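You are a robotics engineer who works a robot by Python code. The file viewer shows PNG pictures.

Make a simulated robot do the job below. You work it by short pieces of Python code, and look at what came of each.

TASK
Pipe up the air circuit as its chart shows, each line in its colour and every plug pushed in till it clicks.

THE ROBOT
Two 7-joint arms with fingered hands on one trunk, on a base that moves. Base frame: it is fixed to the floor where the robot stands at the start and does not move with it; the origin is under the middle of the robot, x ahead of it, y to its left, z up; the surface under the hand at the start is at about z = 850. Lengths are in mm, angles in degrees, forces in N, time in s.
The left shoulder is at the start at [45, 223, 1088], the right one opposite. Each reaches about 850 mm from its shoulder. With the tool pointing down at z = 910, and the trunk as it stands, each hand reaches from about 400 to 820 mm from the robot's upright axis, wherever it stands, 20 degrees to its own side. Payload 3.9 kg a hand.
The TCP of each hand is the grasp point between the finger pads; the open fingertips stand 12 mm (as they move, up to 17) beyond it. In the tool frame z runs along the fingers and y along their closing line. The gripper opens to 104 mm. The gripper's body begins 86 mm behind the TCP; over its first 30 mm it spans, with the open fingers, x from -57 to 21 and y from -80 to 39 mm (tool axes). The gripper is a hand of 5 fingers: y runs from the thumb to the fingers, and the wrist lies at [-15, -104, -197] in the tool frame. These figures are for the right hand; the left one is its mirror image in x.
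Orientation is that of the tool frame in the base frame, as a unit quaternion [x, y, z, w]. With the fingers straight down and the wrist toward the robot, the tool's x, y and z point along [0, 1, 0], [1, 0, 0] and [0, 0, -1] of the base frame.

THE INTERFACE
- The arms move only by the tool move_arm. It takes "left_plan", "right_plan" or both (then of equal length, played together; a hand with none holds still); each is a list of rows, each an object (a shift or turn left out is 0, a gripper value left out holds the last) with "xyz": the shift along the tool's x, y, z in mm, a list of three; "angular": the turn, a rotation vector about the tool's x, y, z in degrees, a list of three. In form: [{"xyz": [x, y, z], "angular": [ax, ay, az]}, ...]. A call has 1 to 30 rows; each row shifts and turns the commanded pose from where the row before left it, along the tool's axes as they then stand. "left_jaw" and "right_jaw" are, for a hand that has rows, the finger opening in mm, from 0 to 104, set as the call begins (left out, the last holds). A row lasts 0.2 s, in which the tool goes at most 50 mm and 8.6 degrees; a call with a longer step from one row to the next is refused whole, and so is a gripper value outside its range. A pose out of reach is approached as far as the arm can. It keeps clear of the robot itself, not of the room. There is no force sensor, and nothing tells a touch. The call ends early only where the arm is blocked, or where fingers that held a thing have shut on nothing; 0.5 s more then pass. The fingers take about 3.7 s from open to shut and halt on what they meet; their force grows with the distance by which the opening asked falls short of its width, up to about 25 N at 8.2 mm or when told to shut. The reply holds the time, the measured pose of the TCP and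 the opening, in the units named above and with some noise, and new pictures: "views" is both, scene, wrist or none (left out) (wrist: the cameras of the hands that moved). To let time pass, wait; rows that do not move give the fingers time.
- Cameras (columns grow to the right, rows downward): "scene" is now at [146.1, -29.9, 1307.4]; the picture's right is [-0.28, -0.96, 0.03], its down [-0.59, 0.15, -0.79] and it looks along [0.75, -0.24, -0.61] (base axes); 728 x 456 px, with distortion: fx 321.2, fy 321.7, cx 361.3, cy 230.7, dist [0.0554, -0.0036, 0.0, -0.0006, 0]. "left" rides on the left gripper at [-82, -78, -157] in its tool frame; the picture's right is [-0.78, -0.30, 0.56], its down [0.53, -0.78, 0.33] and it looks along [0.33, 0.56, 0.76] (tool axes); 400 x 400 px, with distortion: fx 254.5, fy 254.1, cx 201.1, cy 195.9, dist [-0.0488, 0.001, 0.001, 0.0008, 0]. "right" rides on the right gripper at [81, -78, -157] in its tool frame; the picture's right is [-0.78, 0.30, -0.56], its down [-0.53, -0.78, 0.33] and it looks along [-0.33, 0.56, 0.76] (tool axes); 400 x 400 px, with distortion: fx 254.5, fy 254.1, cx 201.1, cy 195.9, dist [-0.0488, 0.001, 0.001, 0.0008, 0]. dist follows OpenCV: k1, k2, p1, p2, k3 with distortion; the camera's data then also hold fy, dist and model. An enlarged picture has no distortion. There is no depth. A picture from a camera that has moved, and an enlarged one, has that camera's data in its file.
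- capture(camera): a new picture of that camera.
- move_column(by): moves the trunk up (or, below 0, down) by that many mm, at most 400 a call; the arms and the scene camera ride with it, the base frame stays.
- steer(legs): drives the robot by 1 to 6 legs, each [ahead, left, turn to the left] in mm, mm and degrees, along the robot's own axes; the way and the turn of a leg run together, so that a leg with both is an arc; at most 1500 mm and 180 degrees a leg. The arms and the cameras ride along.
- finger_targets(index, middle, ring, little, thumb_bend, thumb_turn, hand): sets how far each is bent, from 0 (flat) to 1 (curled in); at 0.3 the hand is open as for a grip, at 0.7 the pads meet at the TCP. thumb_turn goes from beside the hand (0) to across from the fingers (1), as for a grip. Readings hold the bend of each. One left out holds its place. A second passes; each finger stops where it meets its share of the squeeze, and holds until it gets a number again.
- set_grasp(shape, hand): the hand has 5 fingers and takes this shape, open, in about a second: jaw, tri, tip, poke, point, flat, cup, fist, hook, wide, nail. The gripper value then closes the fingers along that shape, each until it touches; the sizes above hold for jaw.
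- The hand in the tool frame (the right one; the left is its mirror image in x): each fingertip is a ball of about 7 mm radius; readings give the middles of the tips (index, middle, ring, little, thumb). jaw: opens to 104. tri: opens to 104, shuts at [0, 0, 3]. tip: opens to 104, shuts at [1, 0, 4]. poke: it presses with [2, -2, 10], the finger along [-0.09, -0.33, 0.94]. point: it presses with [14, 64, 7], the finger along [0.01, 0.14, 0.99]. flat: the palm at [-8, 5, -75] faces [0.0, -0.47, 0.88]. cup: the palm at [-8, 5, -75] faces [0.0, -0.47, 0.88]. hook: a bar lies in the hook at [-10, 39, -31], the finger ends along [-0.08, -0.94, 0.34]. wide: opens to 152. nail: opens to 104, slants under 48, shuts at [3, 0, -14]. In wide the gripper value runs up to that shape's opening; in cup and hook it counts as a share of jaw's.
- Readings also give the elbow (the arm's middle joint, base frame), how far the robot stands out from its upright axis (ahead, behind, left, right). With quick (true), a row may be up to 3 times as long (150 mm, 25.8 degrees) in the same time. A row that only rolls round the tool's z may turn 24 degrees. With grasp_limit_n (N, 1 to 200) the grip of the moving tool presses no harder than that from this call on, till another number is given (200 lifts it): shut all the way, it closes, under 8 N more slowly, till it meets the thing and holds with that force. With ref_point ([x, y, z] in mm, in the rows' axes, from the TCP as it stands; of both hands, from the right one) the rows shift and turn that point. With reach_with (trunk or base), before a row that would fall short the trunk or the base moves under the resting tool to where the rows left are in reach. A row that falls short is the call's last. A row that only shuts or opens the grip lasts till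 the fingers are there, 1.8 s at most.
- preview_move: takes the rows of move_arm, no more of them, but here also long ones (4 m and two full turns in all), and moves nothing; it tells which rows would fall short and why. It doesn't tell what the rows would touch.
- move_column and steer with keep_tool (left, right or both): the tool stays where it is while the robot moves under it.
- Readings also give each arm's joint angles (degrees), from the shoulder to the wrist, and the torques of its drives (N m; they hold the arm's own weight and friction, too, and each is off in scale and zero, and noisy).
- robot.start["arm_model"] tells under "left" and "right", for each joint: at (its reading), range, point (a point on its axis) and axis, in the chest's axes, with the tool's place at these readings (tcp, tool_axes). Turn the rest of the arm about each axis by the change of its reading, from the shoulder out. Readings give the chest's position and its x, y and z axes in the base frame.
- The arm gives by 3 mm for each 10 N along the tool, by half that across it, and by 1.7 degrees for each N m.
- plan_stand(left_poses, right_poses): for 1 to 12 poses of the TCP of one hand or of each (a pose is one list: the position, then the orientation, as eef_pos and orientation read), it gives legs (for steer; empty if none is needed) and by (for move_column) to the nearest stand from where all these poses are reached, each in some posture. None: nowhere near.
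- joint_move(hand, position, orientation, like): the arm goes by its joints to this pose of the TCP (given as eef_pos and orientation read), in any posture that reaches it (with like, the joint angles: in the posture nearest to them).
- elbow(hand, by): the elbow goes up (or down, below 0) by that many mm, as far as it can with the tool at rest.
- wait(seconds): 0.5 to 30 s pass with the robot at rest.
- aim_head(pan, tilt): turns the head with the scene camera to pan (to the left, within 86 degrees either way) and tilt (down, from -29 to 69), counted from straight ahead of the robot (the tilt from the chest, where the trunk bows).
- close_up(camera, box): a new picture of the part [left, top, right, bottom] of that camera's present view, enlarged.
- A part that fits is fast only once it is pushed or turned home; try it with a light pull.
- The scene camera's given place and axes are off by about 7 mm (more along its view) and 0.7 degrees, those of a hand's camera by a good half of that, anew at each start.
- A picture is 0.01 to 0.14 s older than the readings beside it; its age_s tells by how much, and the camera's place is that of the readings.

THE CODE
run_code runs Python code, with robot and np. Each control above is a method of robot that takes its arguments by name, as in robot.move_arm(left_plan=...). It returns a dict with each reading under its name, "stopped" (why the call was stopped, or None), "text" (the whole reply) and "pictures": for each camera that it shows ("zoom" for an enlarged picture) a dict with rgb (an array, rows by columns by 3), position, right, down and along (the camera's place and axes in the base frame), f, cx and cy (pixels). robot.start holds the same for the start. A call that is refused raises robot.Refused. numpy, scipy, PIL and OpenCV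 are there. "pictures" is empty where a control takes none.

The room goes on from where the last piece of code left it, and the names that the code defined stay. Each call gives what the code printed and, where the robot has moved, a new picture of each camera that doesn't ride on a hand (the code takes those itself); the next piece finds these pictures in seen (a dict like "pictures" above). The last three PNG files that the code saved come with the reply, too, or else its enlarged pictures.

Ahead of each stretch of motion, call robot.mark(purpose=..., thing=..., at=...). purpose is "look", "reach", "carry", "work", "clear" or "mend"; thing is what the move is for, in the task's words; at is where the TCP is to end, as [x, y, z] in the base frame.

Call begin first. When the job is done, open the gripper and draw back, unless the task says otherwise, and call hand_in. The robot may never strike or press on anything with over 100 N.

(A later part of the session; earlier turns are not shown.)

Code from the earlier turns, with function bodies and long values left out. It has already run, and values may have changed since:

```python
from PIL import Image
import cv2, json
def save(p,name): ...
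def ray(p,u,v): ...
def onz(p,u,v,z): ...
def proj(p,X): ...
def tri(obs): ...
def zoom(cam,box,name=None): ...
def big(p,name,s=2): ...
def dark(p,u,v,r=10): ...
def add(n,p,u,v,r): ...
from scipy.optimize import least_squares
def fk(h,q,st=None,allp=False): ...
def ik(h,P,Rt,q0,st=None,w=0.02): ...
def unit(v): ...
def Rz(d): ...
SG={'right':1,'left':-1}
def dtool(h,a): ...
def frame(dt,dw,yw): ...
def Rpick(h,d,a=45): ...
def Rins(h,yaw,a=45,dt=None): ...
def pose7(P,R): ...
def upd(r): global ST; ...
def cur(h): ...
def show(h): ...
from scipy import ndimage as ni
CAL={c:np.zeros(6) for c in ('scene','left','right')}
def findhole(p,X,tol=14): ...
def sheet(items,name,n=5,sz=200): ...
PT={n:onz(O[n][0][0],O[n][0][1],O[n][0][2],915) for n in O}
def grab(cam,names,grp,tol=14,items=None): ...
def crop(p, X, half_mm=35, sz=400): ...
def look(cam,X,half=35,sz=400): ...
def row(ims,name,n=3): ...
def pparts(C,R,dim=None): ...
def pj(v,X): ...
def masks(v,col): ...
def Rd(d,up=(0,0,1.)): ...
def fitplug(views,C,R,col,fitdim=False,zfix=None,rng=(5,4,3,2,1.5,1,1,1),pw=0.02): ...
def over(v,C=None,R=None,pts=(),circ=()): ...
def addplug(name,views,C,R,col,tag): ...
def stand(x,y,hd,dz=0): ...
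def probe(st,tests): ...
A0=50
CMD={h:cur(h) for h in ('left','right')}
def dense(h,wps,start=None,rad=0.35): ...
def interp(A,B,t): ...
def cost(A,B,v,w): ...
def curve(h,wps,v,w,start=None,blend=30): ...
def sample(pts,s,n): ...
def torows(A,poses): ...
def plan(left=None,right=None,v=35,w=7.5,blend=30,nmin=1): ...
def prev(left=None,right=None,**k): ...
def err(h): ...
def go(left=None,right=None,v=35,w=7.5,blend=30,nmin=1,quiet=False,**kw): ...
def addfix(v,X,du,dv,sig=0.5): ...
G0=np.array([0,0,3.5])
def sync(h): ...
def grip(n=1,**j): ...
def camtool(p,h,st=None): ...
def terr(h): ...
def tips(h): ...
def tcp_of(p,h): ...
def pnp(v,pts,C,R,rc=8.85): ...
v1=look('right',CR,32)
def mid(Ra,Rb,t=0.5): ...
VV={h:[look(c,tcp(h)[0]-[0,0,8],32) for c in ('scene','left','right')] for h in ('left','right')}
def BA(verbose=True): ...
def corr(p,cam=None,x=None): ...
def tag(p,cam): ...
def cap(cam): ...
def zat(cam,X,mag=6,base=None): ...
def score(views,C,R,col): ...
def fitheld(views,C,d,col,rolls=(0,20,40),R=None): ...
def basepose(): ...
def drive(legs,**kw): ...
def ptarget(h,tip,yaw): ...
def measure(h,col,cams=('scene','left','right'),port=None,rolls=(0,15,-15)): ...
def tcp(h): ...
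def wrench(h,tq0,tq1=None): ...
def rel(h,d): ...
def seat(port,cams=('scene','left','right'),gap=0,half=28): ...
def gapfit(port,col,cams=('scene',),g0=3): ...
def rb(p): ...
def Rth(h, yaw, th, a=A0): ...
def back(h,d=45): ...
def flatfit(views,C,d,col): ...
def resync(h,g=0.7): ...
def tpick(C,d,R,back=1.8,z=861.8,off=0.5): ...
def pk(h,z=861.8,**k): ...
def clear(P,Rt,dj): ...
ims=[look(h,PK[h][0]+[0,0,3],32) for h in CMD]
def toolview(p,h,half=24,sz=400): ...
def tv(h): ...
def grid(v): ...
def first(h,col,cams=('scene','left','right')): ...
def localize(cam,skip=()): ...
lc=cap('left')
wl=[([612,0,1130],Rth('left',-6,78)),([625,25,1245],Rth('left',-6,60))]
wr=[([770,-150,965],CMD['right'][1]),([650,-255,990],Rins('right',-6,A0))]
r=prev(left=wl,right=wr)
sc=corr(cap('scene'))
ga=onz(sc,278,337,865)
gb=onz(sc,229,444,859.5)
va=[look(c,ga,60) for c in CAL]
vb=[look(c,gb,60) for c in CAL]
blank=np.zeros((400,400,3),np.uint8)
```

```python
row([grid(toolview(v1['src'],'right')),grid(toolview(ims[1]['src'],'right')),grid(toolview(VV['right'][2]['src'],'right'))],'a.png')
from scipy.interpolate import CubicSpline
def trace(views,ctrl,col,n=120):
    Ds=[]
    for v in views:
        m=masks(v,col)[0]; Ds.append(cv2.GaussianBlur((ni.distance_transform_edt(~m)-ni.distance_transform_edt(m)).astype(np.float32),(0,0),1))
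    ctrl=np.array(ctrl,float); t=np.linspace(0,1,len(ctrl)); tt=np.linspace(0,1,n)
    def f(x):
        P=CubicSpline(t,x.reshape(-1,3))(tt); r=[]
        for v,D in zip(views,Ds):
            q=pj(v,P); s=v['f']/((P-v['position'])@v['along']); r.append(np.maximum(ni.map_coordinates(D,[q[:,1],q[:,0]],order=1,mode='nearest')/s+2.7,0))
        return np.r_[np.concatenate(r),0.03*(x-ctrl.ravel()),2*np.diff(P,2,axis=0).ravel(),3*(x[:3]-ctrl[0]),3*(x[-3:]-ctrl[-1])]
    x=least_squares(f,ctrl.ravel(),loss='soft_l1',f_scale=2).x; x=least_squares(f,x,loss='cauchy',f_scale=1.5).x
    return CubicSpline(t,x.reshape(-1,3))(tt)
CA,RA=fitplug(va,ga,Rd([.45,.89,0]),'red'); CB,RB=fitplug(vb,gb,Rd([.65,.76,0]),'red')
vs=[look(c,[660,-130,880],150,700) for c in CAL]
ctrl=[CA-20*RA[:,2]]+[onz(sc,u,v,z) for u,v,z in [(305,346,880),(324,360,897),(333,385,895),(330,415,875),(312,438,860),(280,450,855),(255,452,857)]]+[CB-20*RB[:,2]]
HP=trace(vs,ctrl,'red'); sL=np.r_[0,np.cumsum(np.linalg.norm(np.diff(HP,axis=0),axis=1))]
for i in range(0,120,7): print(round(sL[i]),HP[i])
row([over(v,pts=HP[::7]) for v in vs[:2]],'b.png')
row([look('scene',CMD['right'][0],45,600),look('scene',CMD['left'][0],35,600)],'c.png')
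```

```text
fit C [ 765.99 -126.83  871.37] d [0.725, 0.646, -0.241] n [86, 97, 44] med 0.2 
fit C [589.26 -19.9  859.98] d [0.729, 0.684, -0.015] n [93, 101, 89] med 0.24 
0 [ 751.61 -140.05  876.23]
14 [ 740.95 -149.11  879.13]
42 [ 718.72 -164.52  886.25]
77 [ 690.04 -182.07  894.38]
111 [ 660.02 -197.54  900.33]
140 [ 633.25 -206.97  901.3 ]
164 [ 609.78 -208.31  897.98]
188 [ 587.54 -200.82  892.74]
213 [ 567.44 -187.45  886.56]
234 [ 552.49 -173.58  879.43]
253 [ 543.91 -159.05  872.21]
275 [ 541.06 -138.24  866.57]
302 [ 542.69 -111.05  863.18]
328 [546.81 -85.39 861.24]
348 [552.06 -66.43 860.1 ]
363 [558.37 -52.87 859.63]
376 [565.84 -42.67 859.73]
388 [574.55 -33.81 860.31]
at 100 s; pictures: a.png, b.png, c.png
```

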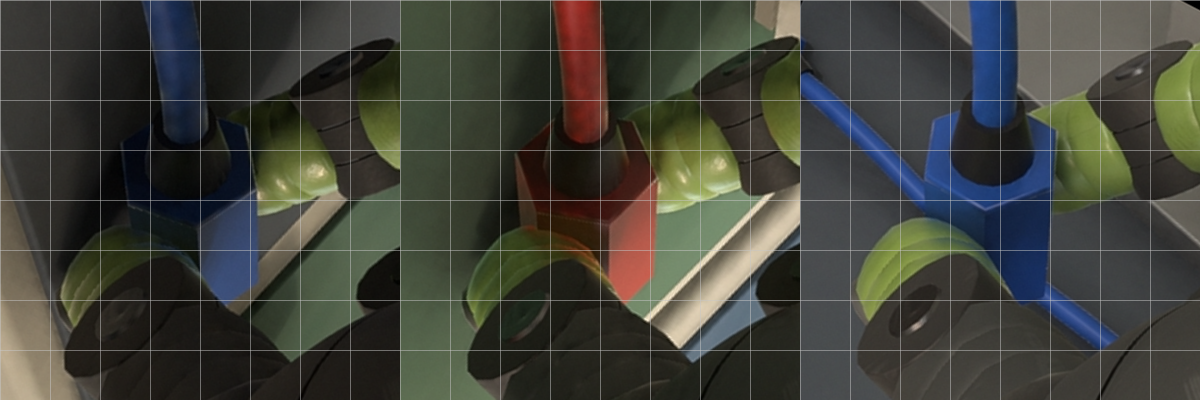

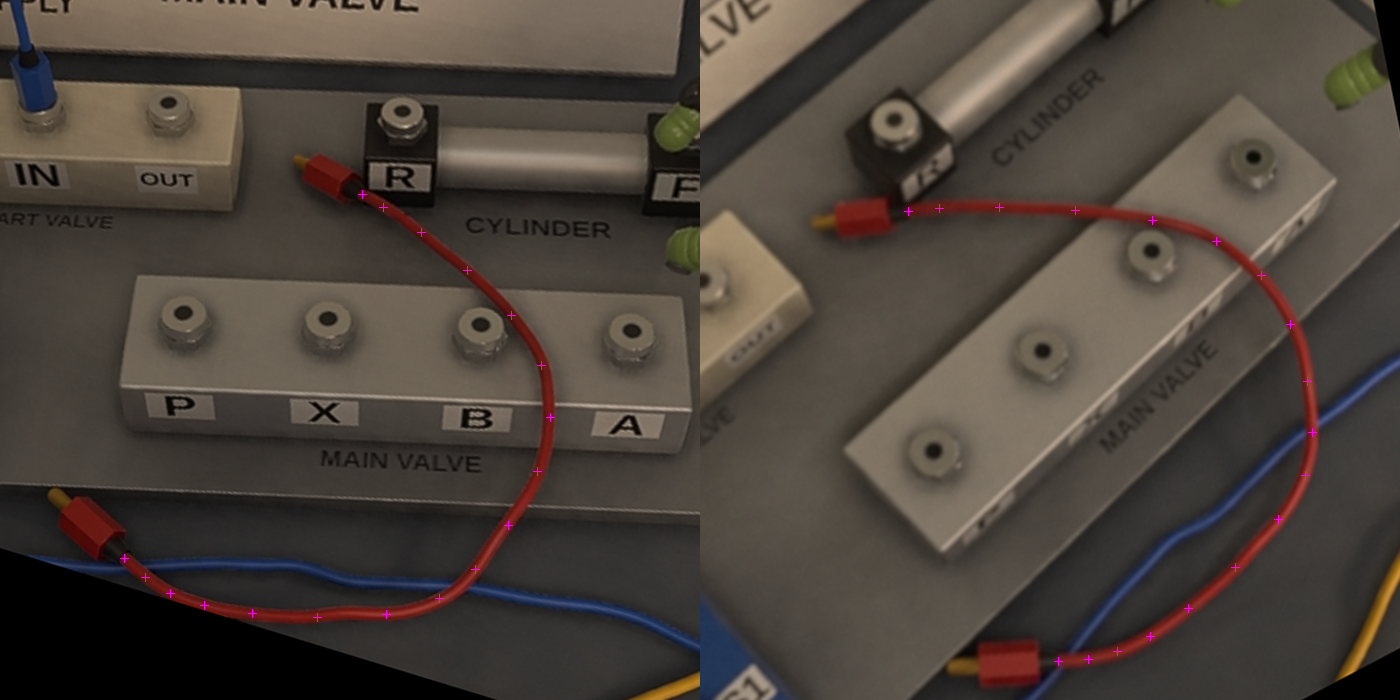

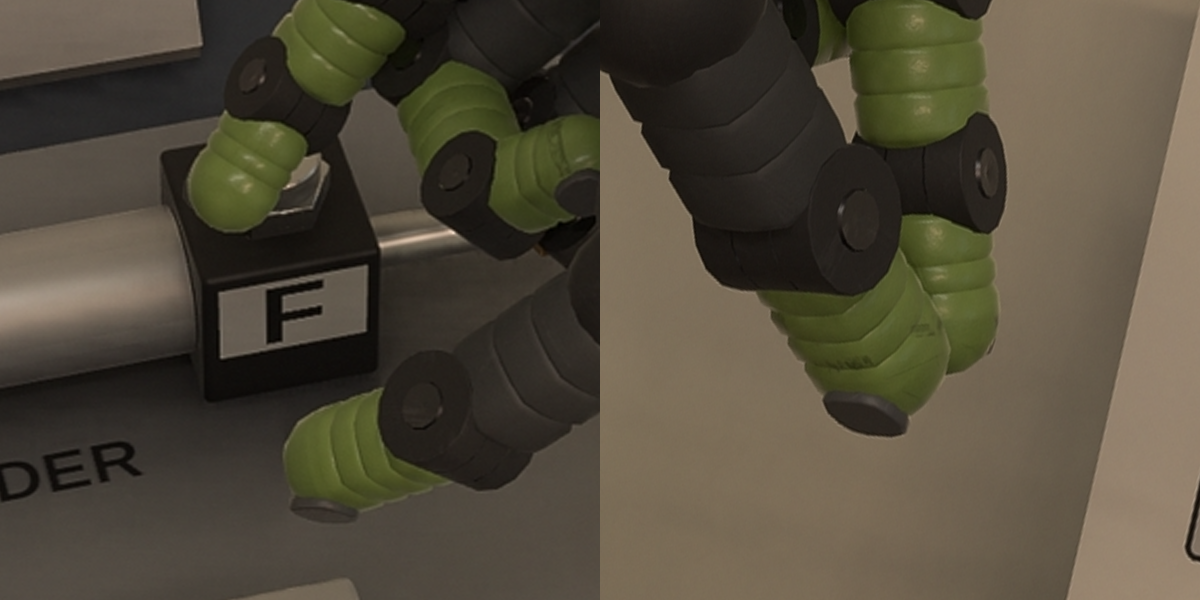

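```python
i=np.searchsorted(sL,192); Q=HP[i]; tA=unit(HP[i-3]-HP[i+3]); print(Q,tA)
Rq=frame(np.array([-1.,0,0]),tA,np.cross([0,0,1.],tA)); Pq=Q-Rq@[0,0,2.5]; print(Rq)
wr=[(Pq+[0,0,70],Rq),(Pq-Rq[:,2]*28,Rq)]; wl=[([598,5,1010],Rins('left',-6,A0))]
r=prev(left=wl,right=wr+[(Pq,Rq),(Pq+[5,5,150],Rq),([600,-190,1130],Rz(-6)@np.array([[0,1,0],[1,0,0],[0,0,-1.]]))]); assert 'every row' in r['text']
robot.mark(purpose='mend',thing='red line, by its middle',at=Pq.tolist())
go(left=wl,right=wr,left_jaw=40,right_jaw=26,grasp_limit_n=200)
localize('right'); resync('right'); v=look('right',Q+[0,0,12],45)
row([over(v,pts=HP[i-8:i+9:2],circ=[(t,7) for t in tips('right')]),over(look('scene',Q+[0,0,12],45),pts=HP[i-8:i+9:2],circ=[(t,7) for t in tips('right')])],'a.png')
```

```text
[ 581.44 -197.36  891.07] [ 0.83 -0.5   0.24]
[[-0.83  0.52  0.2 ]
 [ 0.5   0.86 -0.12]
 [-0.24  0.   -0.97]]
27 every row is in reach
left fingertips at the last pose, as now bent (base frame): [[598.0, 1.0, 1010.0], [598.0, 52.0, 1040.0], [597.0, 69.0, 1031.0], [597.0, 80.0, 1025.0], [588.0, 4.0, 1009.0]]
right fingertips at the last pose, as now bent (base frame): [[628.0, -192.0, 1126.0], [595.0, -197.0, 1177.0], [590.0, -213.0, 1185.0], [588.0, -224.0, 1192.0], [570.0, -186.0, 1127.0]]
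left at [596.9, 4.4, 1009.9] err [-1.1  -0.6  -0.1  -0.    0.16  0.02] w 40.1 q [67.4, 69.2, -84.3, 125.2, 50.0, -25.1, 91.1]
right at [575.4, -193.3, 921.8] err [ 0.17  0.3   1.11 -0.08  0.08  0.11] w 23.8 q [86.9, 43.3, -107.3, 117.8, -129.4, 41.7, -157.8]
right ['P'] [-0.46 -0.72 -0.13  0.09 -0.05 -0.03] chi2 1.3
right resync [ 0.02  0.68  0.88 -0.02  0.05  0.14]
at 103 s; pictures: scene, a.png
```

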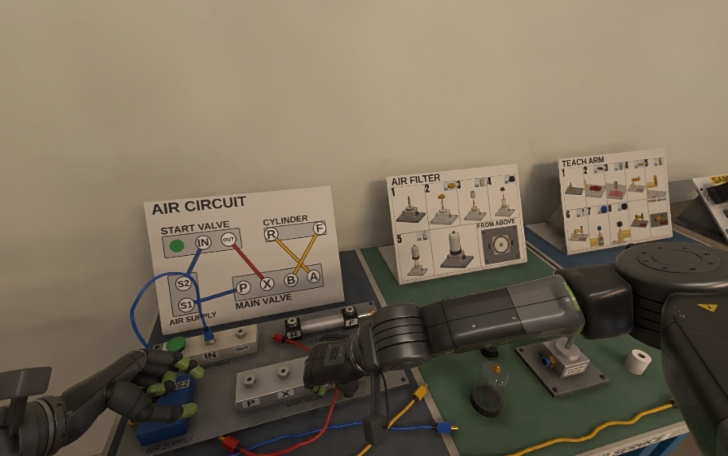

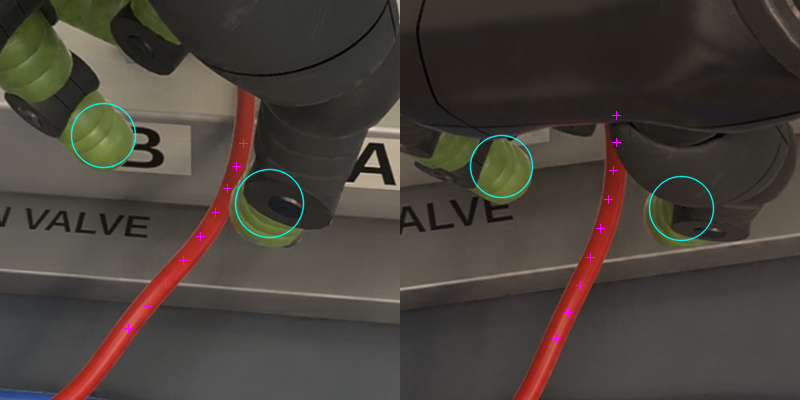

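```python
go(right=[(Pq+[0,-0.4,-0.5],Rq)],v=12)
grip(right=0); show('right')
row([over(look(c,Q,35),circ=[(t,7) for t in tips('right')]) for c in ('right','scene','left')],'a.png')
```

```text
right at [579.6, -197.5, 893.5] err [-1.33 -0.05  0.5   0.03  0.06  0.16] w 23.8 q [83.3, 42.8, -108.1, 114.7, -132.7, 39.0, -158.1]
right w 0.0 tips [[1.0, 7.1, 5.6], [-0.3, -6.2, 5.4]] err [-1.33 -0.25  0.6   0.04  0.05  0.02]
right pos [579.6, -197.7, 893.6] w 0.0 q [83.3, 42.9, -108.1, 114.7, -132.7, 39.0, -158.1] 
  tips [[1.0, 7.1, 5.6], [-7.9, -3.7, -47.8], [-24.7, -6.6, -54.6], [-36.0, -7.7, -61.8], [-0.3, -6.2, 5.4]] bend [0.66, 0.93, 0.95, 0.96, 0.7, 1.0] 
  tq [19.42, 0.58, 6.73, 1.37, -0.44, -0.52, 0.05] elbow [375.4, -531.5, 1189.3]
at 106 s; pictures: scene, a.png
```

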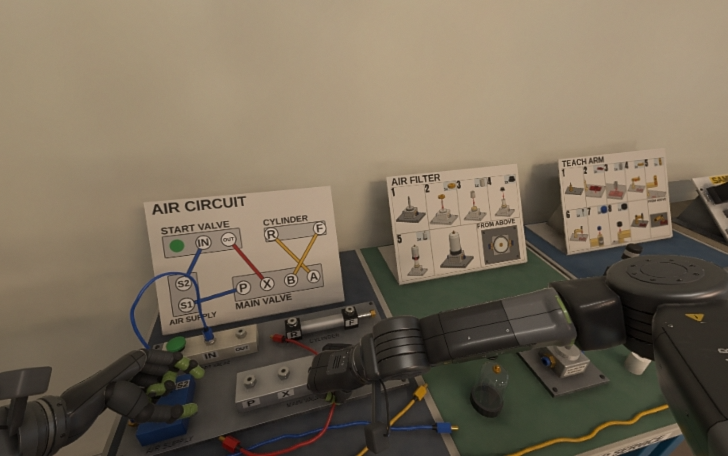

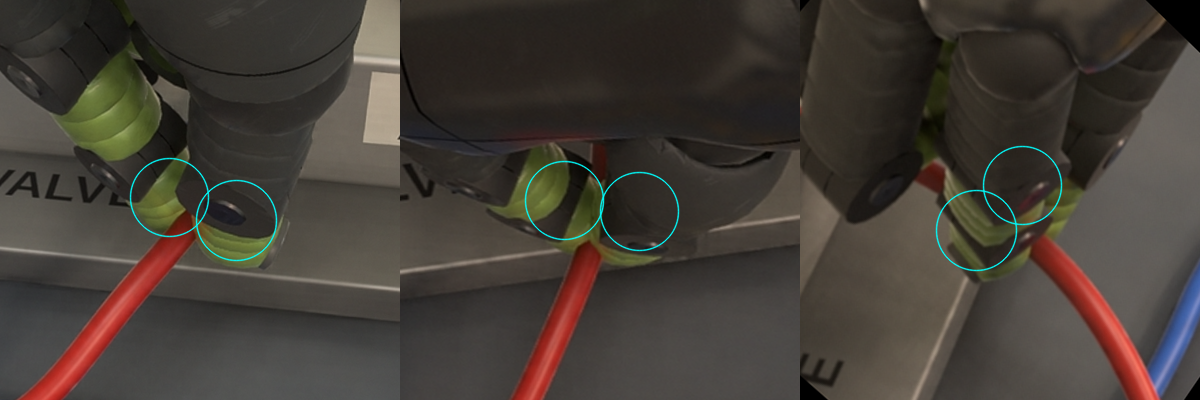

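```python
go(right=rel('right',[10,12,60]),v=15); show('right')
row([look(c,CMD['right'][0],45) for c in ('right','scene','left')],'a.png')
```

```text
right at [589.3, -185.9, 952.8] err [-1.63 -0.45 -0.2   0.03  0.05  0.13] w 0.0 q [91.0, 41.7, -105.7, 116.3, -122.1, 43.1, -160.8]
right pos [589.3, -185.9, 952.8] w 0.0 q [91.0, 41.7, -105.7, 116.3, -122.1, 43.1, -160.8] 
  tips [[1.8, 4.0, 4.5], [-7.3, -2.2, -58.6], [-25.4, -4.0, -65.7], [-37.3, -5.9, -69.7], [1.9, -4.7, 3.5]] bend [0.69, 1.0, 1.0, 1.0, 0.7, 1.0] 
  tq [20.27, -0.1, 7.17, 0.64, -0.31, -0.43, 0.1] elbow [384.7, -527.2, 1223.9]
at 108 s; pictures: scene, a.png
```

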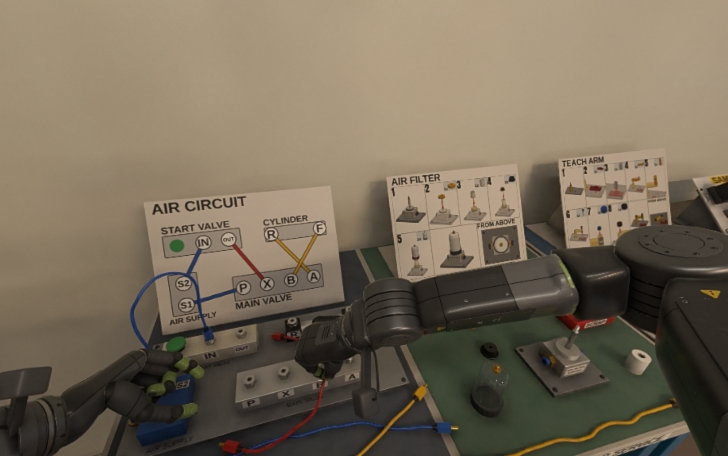

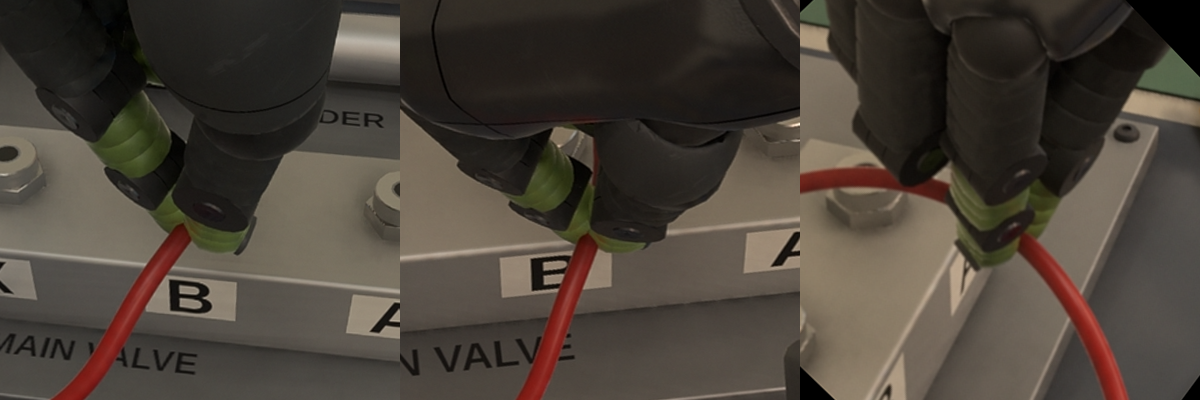

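```python
RD=np.array([[0,1,0],[1,0,0],[0,0,-1.]])
wr=[([625,-170,1085],Rz(40)@RD),([600,-190,1135],Rz(-6)@RD)]
r=prev(right=wr); assert 'every row' in r['text']
go(right=wr,v=18,w=5); show('right')
row([cap('left'),cap('right'),look('right',CMD['right'][0],40)],'a.png')
```

```text
11 every row is in reach
right fingertips at the last pose, as now bent (base frame): [[604.0, -189.0, 1130.0], [597.0, -199.0, 1193.0], [593.0, -215.0, 1199.0], [590.0, -227.0, 1204.0], [596.0, -189.0, 1130.0]]
right at [599.3, -190.6, 1132.2] err [-0.7  -0.6  -2.8   0.01  0.16  0.25] w 0.0 q [115.6, 32.5, -98.0, 115.1, -105.4, 81.1, -95.8]
right pos [599.3, -190.6, 1132.2] w 0.0 q [115.6, 32.5, -98.0, 115.1, -105.4, 81.1, -95.8] 
  tips [[1.8, 4.0, 4.5], [-7.3, -2.2, -58.6], [-25.4, -4.0, -65.7], [-37.3, -5.9, -69.7], [-0.2, -3.9, 4.4]] bend [0.69, 1.0, 1.0, 1.0, 0.7, 1.0] 
  tq [19.39, 0.06, 6.4, -2.1, -1.14, -0.16, -0.01] elbow [394.4, -479.4, 1338.8]
at 113 s; pictures: scene, a.png
```

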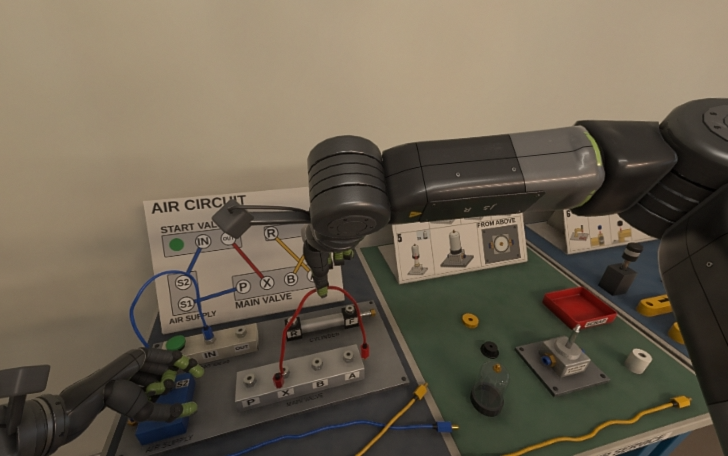

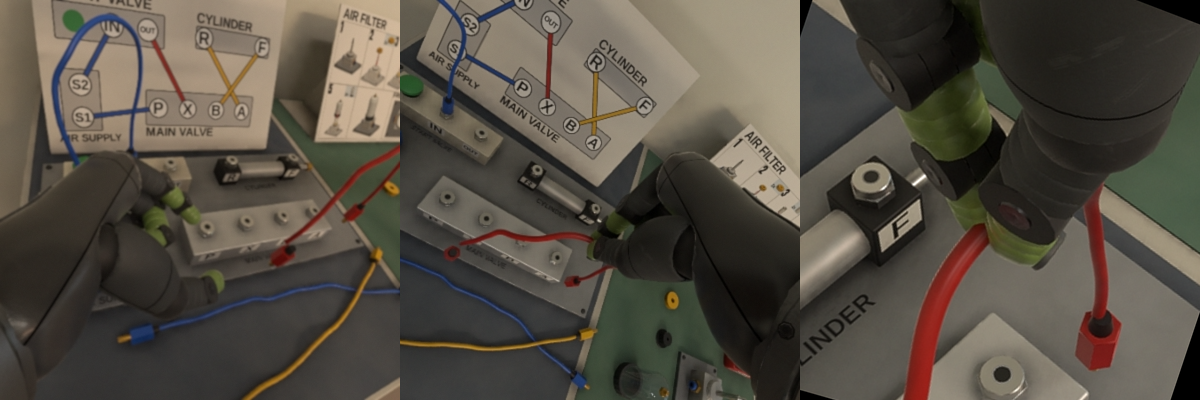

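```python
upd(robot.wait(seconds=1.0))
for c in CAL: localize(c)
g,e=tri([(corr(cap('scene')),279,380),(corr(cap('left')),284,255),(corr(cap('right')),52,253)]); print(g,e)
for k in range(3):
    vs=[look(c,g,30) for c in CAL]; g,Rg=fitheld(vs,g,[0,0,-1],'red',rolls=(0,20,40)); print('vertex azimuth',np.degrees(np.arctan2(Rg[1,0],Rg[0,0]))%60)
row(vs+[over(v,g,Rg) for v in vs],'a.png')
```

```text
scene ['OUT', 'P', 'F', 'B', 'A'] [-0.17 -0.04  0.35 -0.02  0.   -0.03] chi2 0.8
left ['OUT', 'P', 'R', 'F', 'X', 'B', 'A'] [ 1.62 -0.67 -0.26 -0.01 -0.    0.03] chi2 7.0
right ['OUT', 'P', 'R', 'F', 'X', 'A'] [-1.31 -1.34  0.1  -0.03  0.06  0.01] chi2 7.0
[ 586.37 -103.51  965.47] [10.3, 7.8, 3.0]
held C [ 591.66 -102.97  963.03] d [0.165, -0.22, -0.961] tilt 16.0 tip [ 595.78 -108.46  939.04] scores [180, 171, 174]
vertex azimuth 31.743585393431747
held C [ 590.85 -102.12  964.32] d [0.178, -0.241, -0.954] tilt 17.4 tip [ 595.29 -108.14  940.52] scores [189, 187, 188]
vertex azimuth 37.80229820080699
held C [ 590.43 -103.22  963.35] d [0.162, -0.227, -0.96] tilt 16.2 tip [ 594.47 -108.89  939.39] scores [171, 172, 180]
vertex azimuth 31.121200379480214
at 124 s; pictures: scene, a.png
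```

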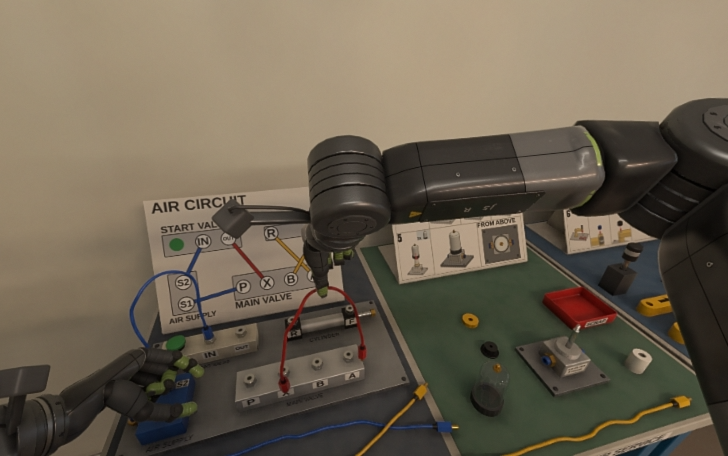

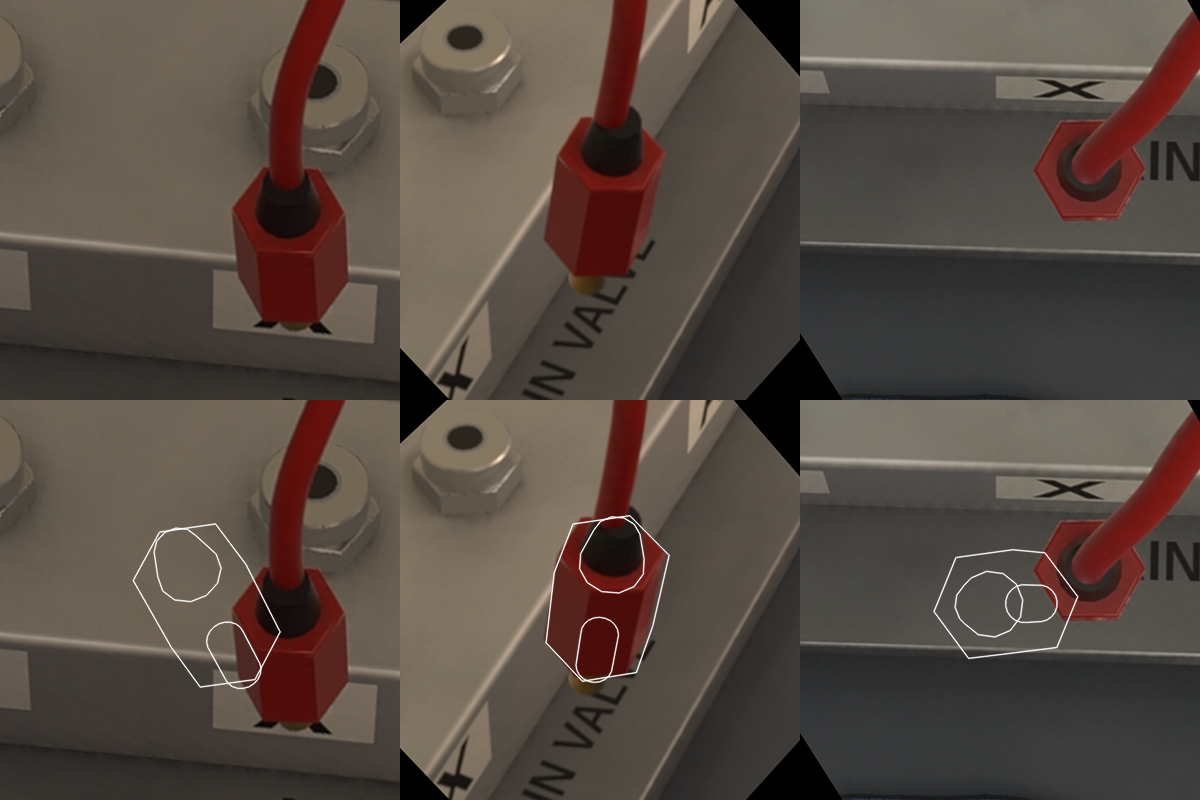

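```python
g,e=tri([(vs[0],290,247),(vs[1],205,197),(vs[2],289,171)]); print(g,e)
for k in range(2):
    vs=[look(c,g,30) for c in CAL]; g,Rg=fitheld(vs,g,[0.2,0,-1],'red',rolls=(0,20,40)); print('vertex azimuth',np.degrees(np.arctan2(Rg[1,0],Rg[0,0]))%60)
gA,e=tri([(corr(cap('scene')),364,352),(corr(cap('left')),354,213),(corr(cap('right')),173,281)]); print(gA,e)
vA=[look(c,gA,30) for c in CAL]
row([over(v,g,Rg) for v in vs]+vA,'a.png')
def flatgrasp(h,C,Rp,yaw=-6,deep=0.5,back=1.5,a=A0):
    ns=[Rp@[np.cos(t),np.sin(t),0] for t in np.radians(30+60*np.arange(6))]; n=max(ns,key=lambda n:n@(Rz(yaw)@[1,0,0]))
    R=frame(dtool(h,a),Rp[:,2],n); out=np.array([SG[h]*np.cos(np.radians(a)),0,np.sin(np.radians(a))])
    print('closing line',n,'azimuth',np.degrees(np.arctan2(n[1],n[0])))
    return C-back*Rp[:,2]-R@(G0-deep*out+[0,-0.5,0]),R
TG=flatgrasp('left',g,Rg); print(TG); print(terr('left'),err('left'))
```

```text
[ 596.   -116.67  947.08] [1.5, 1.0, 1.6]
held C [ 596.47 -116.49  948.17] d [0.176, -0.051, -0.983] tilt 10.5 tip [ 600.86 -117.75  923.64] scores [439, 446, 419]
vertex azimuth 27.14680243444039
held C [ 596.44 -116.44  948.23] d [0.177, -0.052, -0.983] tilt 10.6 tip [ 600.86 -117.75  923.71] scores [433, 394, 367]
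vertex azimuth 26.845361322798425
[ 608.45 -264.52  945.66] [1.1, 1.8, 1.1]
closing line [ 0.98 -0.05  0.18] azimuth -2.701112416413705
(array([ 596.39, -114.09,  951.91]), array([[ 0.17,  0.98,  0.07],
       [ 0.6 , -0.05, -0.8 ],
       [-0.78,  0.18, -0.6 ]]))
[-1.03  0.25 -0.29  0.04  0.11 -0.02] [-1.   -0.2   0.   -0.    0.16  0.02]
at 125 s; pictures: a.png
```

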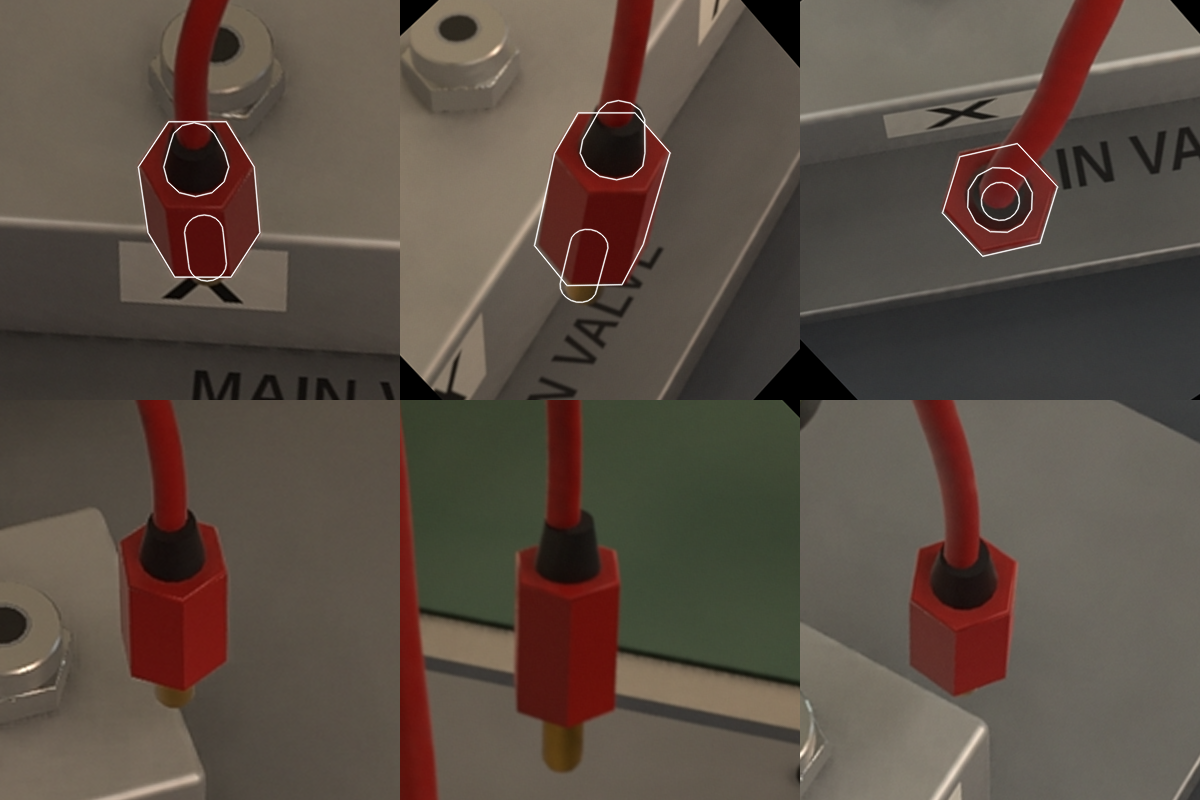

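```python
resync('left',1.0)
robot.mark(purpose='mend',thing='left plug of the red line',at=TG[0].tolist())
go(left=[(TG[0]+[0,35,10],TG[1]),TG],left_jaw=30,v=22,blend=20)
localize('left'); print(terr('left'))
vs=[look(c,g,30) for c in CAL]; g,Rg=fitheld(vs,g,None,'red',rolls=(0,),R=Rg); p,R=tcp('left'); print(R.T@(g-p),R.T@Rg[:,2]); show('left')
row([over(v,g,Rg,circ=[(t,7) for t in tips('left')]) for v in vs],'a.png')
```

```text
left resync [-1.02  0.07 -0.18  0.03  0.13 -0.01]
left at [596.6, -114.3, 953.7] err [ 0.21 -0.21  1.79 -0.25  0.06 -0.4 ] w 30.1 q [43.6, 45.1, -72.6, 120.4, 2.4, -36.8, 114.3]
left ['R', 'B', 'A'] [-0.17  0.24  0.36 -0.04  0.    0.07] chi2 0.6
[-0.29 -0.03  1.55 -0.25  0.01 -0.24]
held C [ 594.06 -117.85  947.63] d [0.19, -0.078, -0.979] tilt 11.8 tip [ 598.8  -119.79  923.21] scores [364]
[ 1.98 -2.86  6.31] [0.75 0.01 0.66]
left pos [596.6, -114.3, 953.7] w 30.1 q [43.6, 45.1, -72.6, 120.4, 2.4, -36.8, 114.3] 
  tips [[0.2, 22.1, 3.8], [9.4, -3.1, -47.4], [24.8, -7.4, -55.9], [35.9, -8.1, -61.5], [0.1, -22.4, 2.8]] bend [0.58, 0.93, 0.95, 0.96, 0.59, 1.0] 
  tq [13.53, 1.42, 5.68, 4.58, -0.81, 0.65, -0.1] elbow [393.0, 345.7, 1049.3]
at 127 s; pictures: scene, a.png
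```

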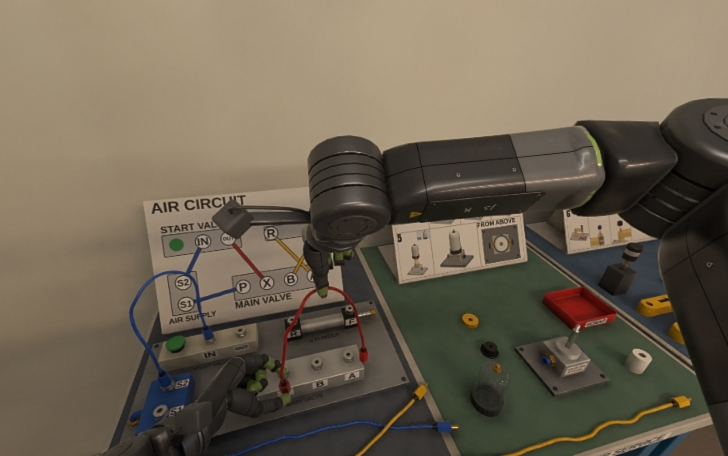

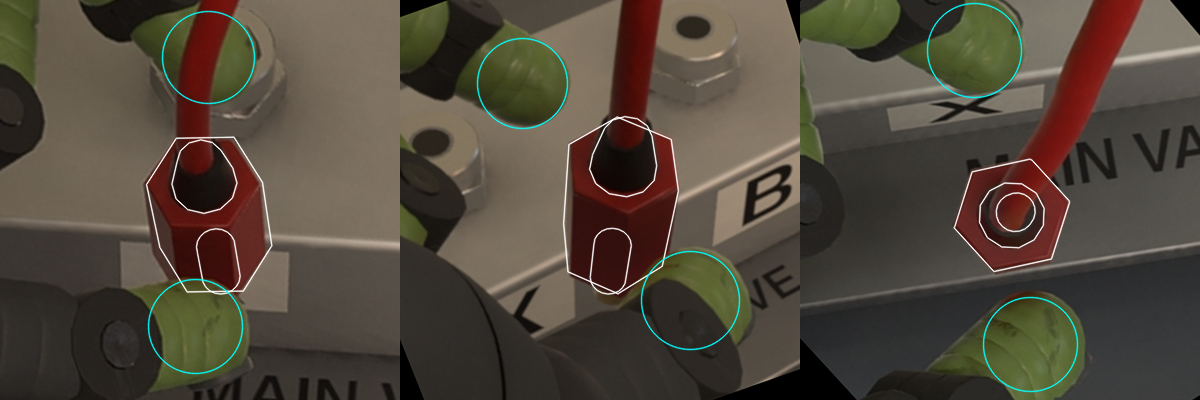

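```python
resync('left',0.9); TG=flatgrasp('left',g,Rg); TG=(TG[0],mid(CMD['left'][1],TG[1]))
go(left=[TG],v=10,quiet=True); grip(2,left=0); show('left')
localize('left'); row(first('left','red')+[grid(tv('left'))],'a.png',4)
```

```text
left resync [-0.08 -0.09  1.48 -0.23  0.02 -0.27]
closing line [ 0.98 -0.04  0.19] azimuth -2.1055323162052795
left w 8.8 tips [[-2.3, 10.5, 4.1], [0.1, -11.4, 2.2]] err [ 0.65 -1.   -0.55  0.41  0.09  0.12]
left pos [594.6, -116.4, 950.7] w 8.8 q [42.3, 44.7, -72.0, 120.4, 0.6, -37.2, 114.8] 
  tips [[-2.3, 10.5, 4.1], [8.0, -3.0, -54.6], [24.6, -6.9, -62.6], [36.7, -7.1, -69.1], [0.1, -11.4, 2.2]] bend [0.67, 0.98, 1.0, 1.0, 0.65, 1.0] 
  tq [13.07, 1.9, 5.23, 4.02, -0.7, 0.66, -0.1] elbow [389.6, 347.1, 1044.4]
left ['R', 'B', 'A'] [ 0.65  1.22 -0.68 -0.11  0.01 -0.02] chi2 3.4
held C [ 595.59 -117.64  947.89] d [0.186, -0.078, -0.979] tilt 11.6 tip [ 600.22 -119.6   923.46] scores [349, 333, 322, 320]
left in hand [1.61 1.08 3.9 ] [0.76 0.   0.65] roll 23.16013687736114
at 130 s; pictures: scene, a.png
```

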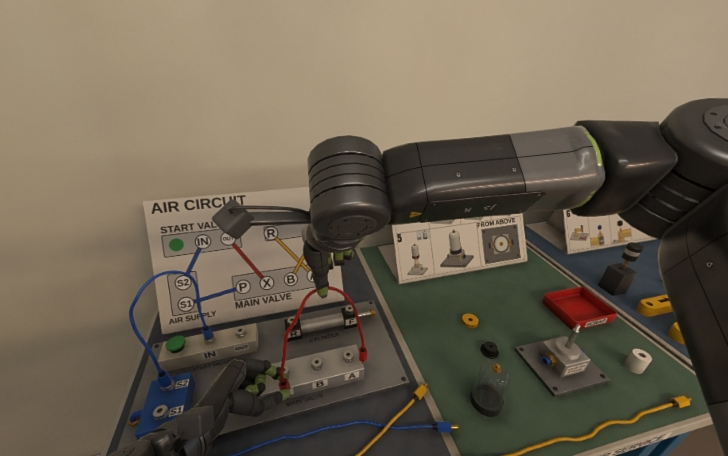

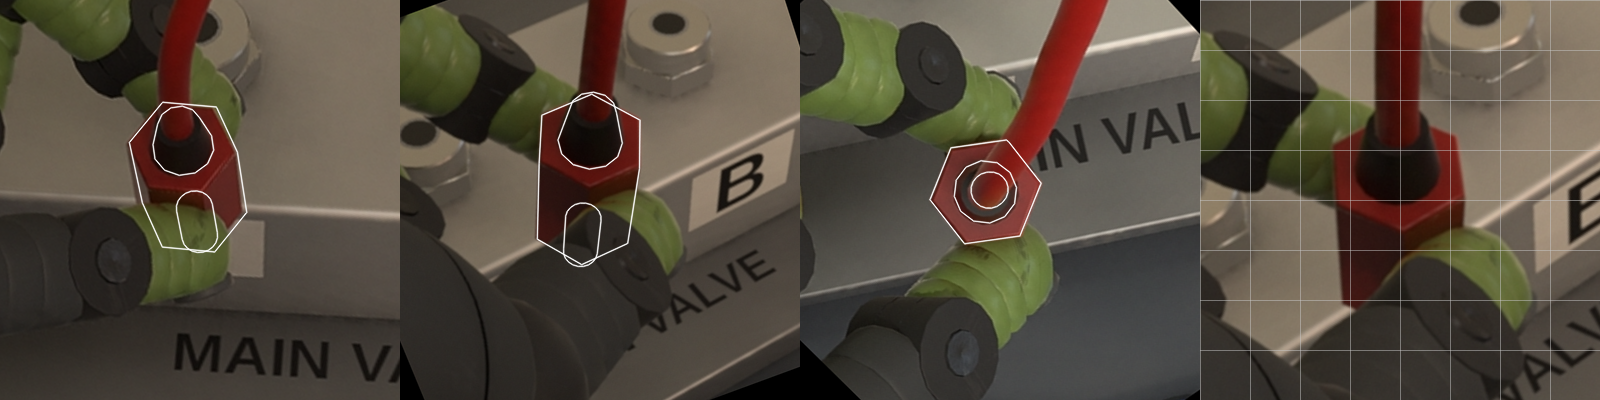

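```python
wl=[([605,-85,1040],Rth('left',-6,72)),([615,-120,1175],Rth('left',-6,30))]
wr=[([600,-235,1110],Rth('right',-6,72)),([603,-262,1078],Rth('right',-6,88))]
r=prev(left=wl,right=wr); assert 'every row' in r['text']
robot.mark(purpose='mend',thing='right plug of the red line',at=[603,-262,1078])
TL0=tv('left')
go(left=wl,right=wr,v=20,w=5); show('left');show('right')
row([cap('left'),cap('right'),grid(TL0),grid(tv('left'))],'a.png',2)
```

```text
10 every row is in reach
left fingertips at the last pose, as now bent (base frame): [[626.0, -123.0, 1171.0], [612.0, -122.0, 1231.0], [609.0, -106.0, 1241.0], [610.0, -96.0, 1248.0], [603.0, -119.0, 1173.0]]
right fingertips at the last pose, as now bent (base frame): [[607.0, -259.0, 1076.0], [595.0, -311.0, 1111.0], [592.0, -327.0, 1102.0], [588.0, -338.0, 1096.0], [599.0, -259.0, 1074.0]]
left at [615.2, -120.6, 1174.5] err [ 0.2  -0.6  -0.5   0.16  0.12 -0.09] w 9.3 q [110.2, 13.5, -85.2, 99.1, 72.0, -101.3, 78.3]
right at [602.1, -263.1, 1077.6] err [-0.9  -1.1  -0.4   0.24  0.12 -0.07] w 0.0 q [90.7, 68.7, -95.0, 120.2, -104.1, 28.7, -104.5]
left pos [615.2, -120.6, 1174.5] w 9.3 q [110.2, 13.5, -85.2, 99.1, 72.0, -101.3, 78.3] 
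  tips [[-1.4, 11.3, 3.9], [7.5, -2.9, -59.1], [25.6, -4.4, -66.3], [37.4, -4.9, -71.6], [0.1, -11.4, 2.2]] bend [0.67, 1.0, 1.0, 1.0, 0.65, 1.0] 
  tq [17.13, 0.3, 6.09, -2.2, -0.88, 0.11, -0.02] elbow [508.7, 172.9, 1338.4]
right pos [602.1, -263.1, 1077.6] w 0.0 q [90.7, 68.7, -95.0, 120.2, -104.1, 28.7, -104.5] 
  tips [[1.8, 4.0, 4.5], [-7.3, -2.2, -58.6], [-25.4, -4.0, -65.7], [-37.3, -5.9, -69.7], [-0.2, -3.9, 4.4]] bend [0.69, 1.0, 1.0, 1.0, 0.7, 1.0] 
  tq [15.6, 0.19, 7.24, 0.61, -0.31, -0.86, 0.02] elbow [253.8, -603.8, 1222.9]
at 134 s; pictures: scene, a.png
```

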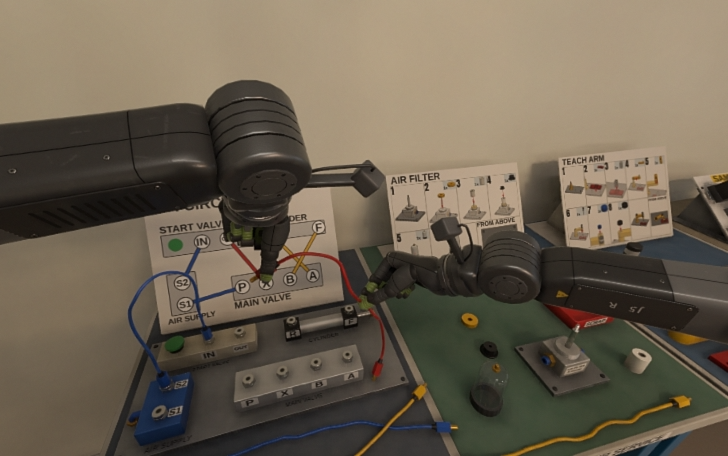

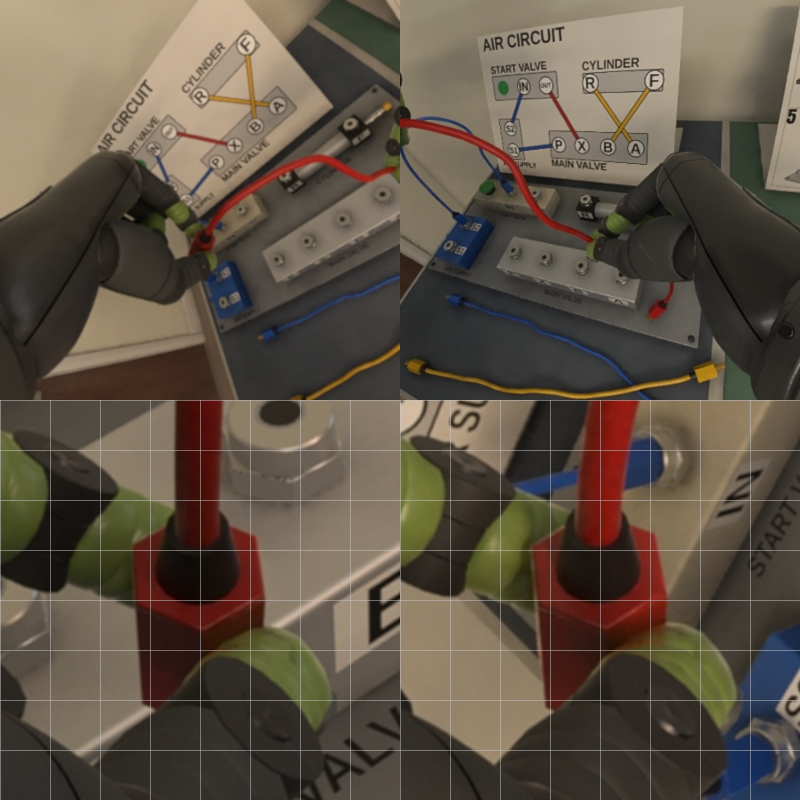

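```python
for c in CAL: localize(c)
gA,e=tri([(corr(cap('scene')),378,368),(corr(cap('right')),258,309)]); print(gA,e)
vs=[look(c,gA,35) for c in ('scene','right')]; gA,RA=fitheld(vs,gA,[0,0.3,-1],'red')
TG=flatgrasp('right',gA,RA); print(TG)
row([over(v,gA,RA) for v in vs],'a.png')
```

```text
scene ['S1', 'OUT', 'P', 'R', 'F', 'X', 'B', 'A'] [-0.21 -0.1   0.26 -0.01  0.   -0.03] chi2 1.6
left ['S1', 'OUT', 'P', 'F', 'X', 'B', 'A'] [ 0.59 -0.28  0.45  0.07 -0.03  0.05] chi2 4.0
right ['S1', 'OUT', 'P', 'R', 'X', 'B'] [-0.66  0.15  1.05  0.08  0.13  0.07] chi2 4.9
[ 610.03 -297.26  883.68] [0.3, 0.3]
held C [ 610.4  -296.36  882.41] d [-0.335, 0.495, -0.802] tilt 36.7 tip [ 602.05 -284.01  862.4 ] scores [378, 453, 454]
closing line [ 0.82 -0.27 -0.51] azimuth -18.244843893175304
(array([ 611.04, -300.15,  884.47]), array([[ 0.56,  0.82,  0.14],
       [ 0.15, -0.27,  0.95],
       [ 0.82, -0.51, -0.27]]))
at 135 s; pictures: a.png
```

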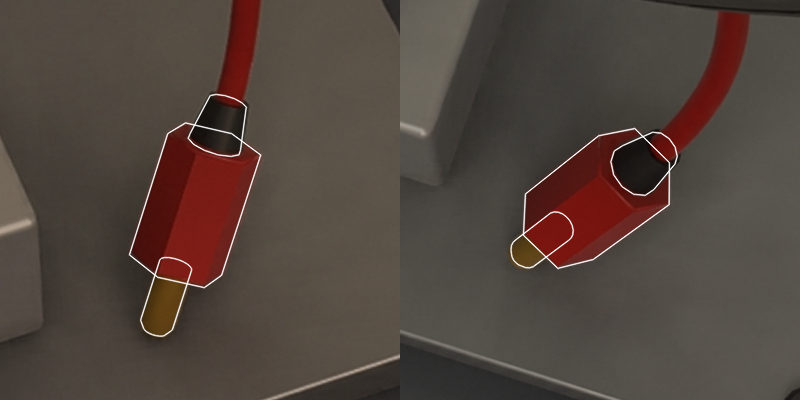

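```python
wl=[([582,-125,1255],Rth('left',-6,45))]; wr=[([598,-310,1070],Rins('right',-6,A0)),([585,-320,1010],Rins('right',-6,A0))]
r=prev(left=wl,right=wr); assert 'every row' in r['text']
grip(right=32)
go(left=wl,right=wr,v=12,w=4); show('left')
upd(robot.wait(seconds=1.5))
row([cap('left'),cap('right'),grid(TL0),grid(tv('left'))],'a.png',2)
```

```text
5 every row is in reach
left fingertips at the last pose, as now bent (base frame): [[592.0, -128.0, 1251.0], [581.0, -112.0, 1313.0], [581.0, -95.0, 1318.0], [581.0, -82.0, 1322.0], [570.0, -124.0, 1253.0]]
right fingertips at the last pose, as now bent (base frame): [[589.0, -316.0, 1008.0], [577.0, -370.0, 1041.0], [573.0, -385.0, 1032.0], [570.0, -397.0, 1026.0], [581.0, -317.0, 1007.0]]
right w 33.2 tips [[0.3, 22.6, 4.6], [0.6, -23.6, 2.6]] err [-0.5  -0.9   0.3   0.24  0.12 -0.07]
left at [581.2, -125.8, 1256.1] err [-0.8  -0.8   1.1   0.05 -0.02 -0.08] w 9.0 q [112.9, 19.0, -73.0, 102.4, 79.1, -100.7, 83.2]
right at [584.8, -322.4, 1010.5] err [-0.2  -2.4   0.5   0.18 -0.21  0.09] w 33.3 q [82.9, 76.2, -100.5, 115.5, -83.9, 15.8, -134.7]
left pos [581.2, -125.8, 1256.1] w 9.0 q [112.9, 19.0, -73.0, 102.4, 79.1, -100.7, 83.2] 
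  tips [[-0.8, 9.7, 3.6], [7.5, -2.9, -59.1], [25.6, -4.4, -66.3], [37.4, -4.9, -71.6], [1.9, -13.1, 2.0]] bend [0.67, 1.0, 1.0, 1.0, 0.65, 1.0] 
  tq [16.54, -0.33, 5.36, -2.3, -0.79, 0.35, -0.07] elbow [493.7, 204.5, 1348.6]
at 142 s; pictures: scene, a.png
```

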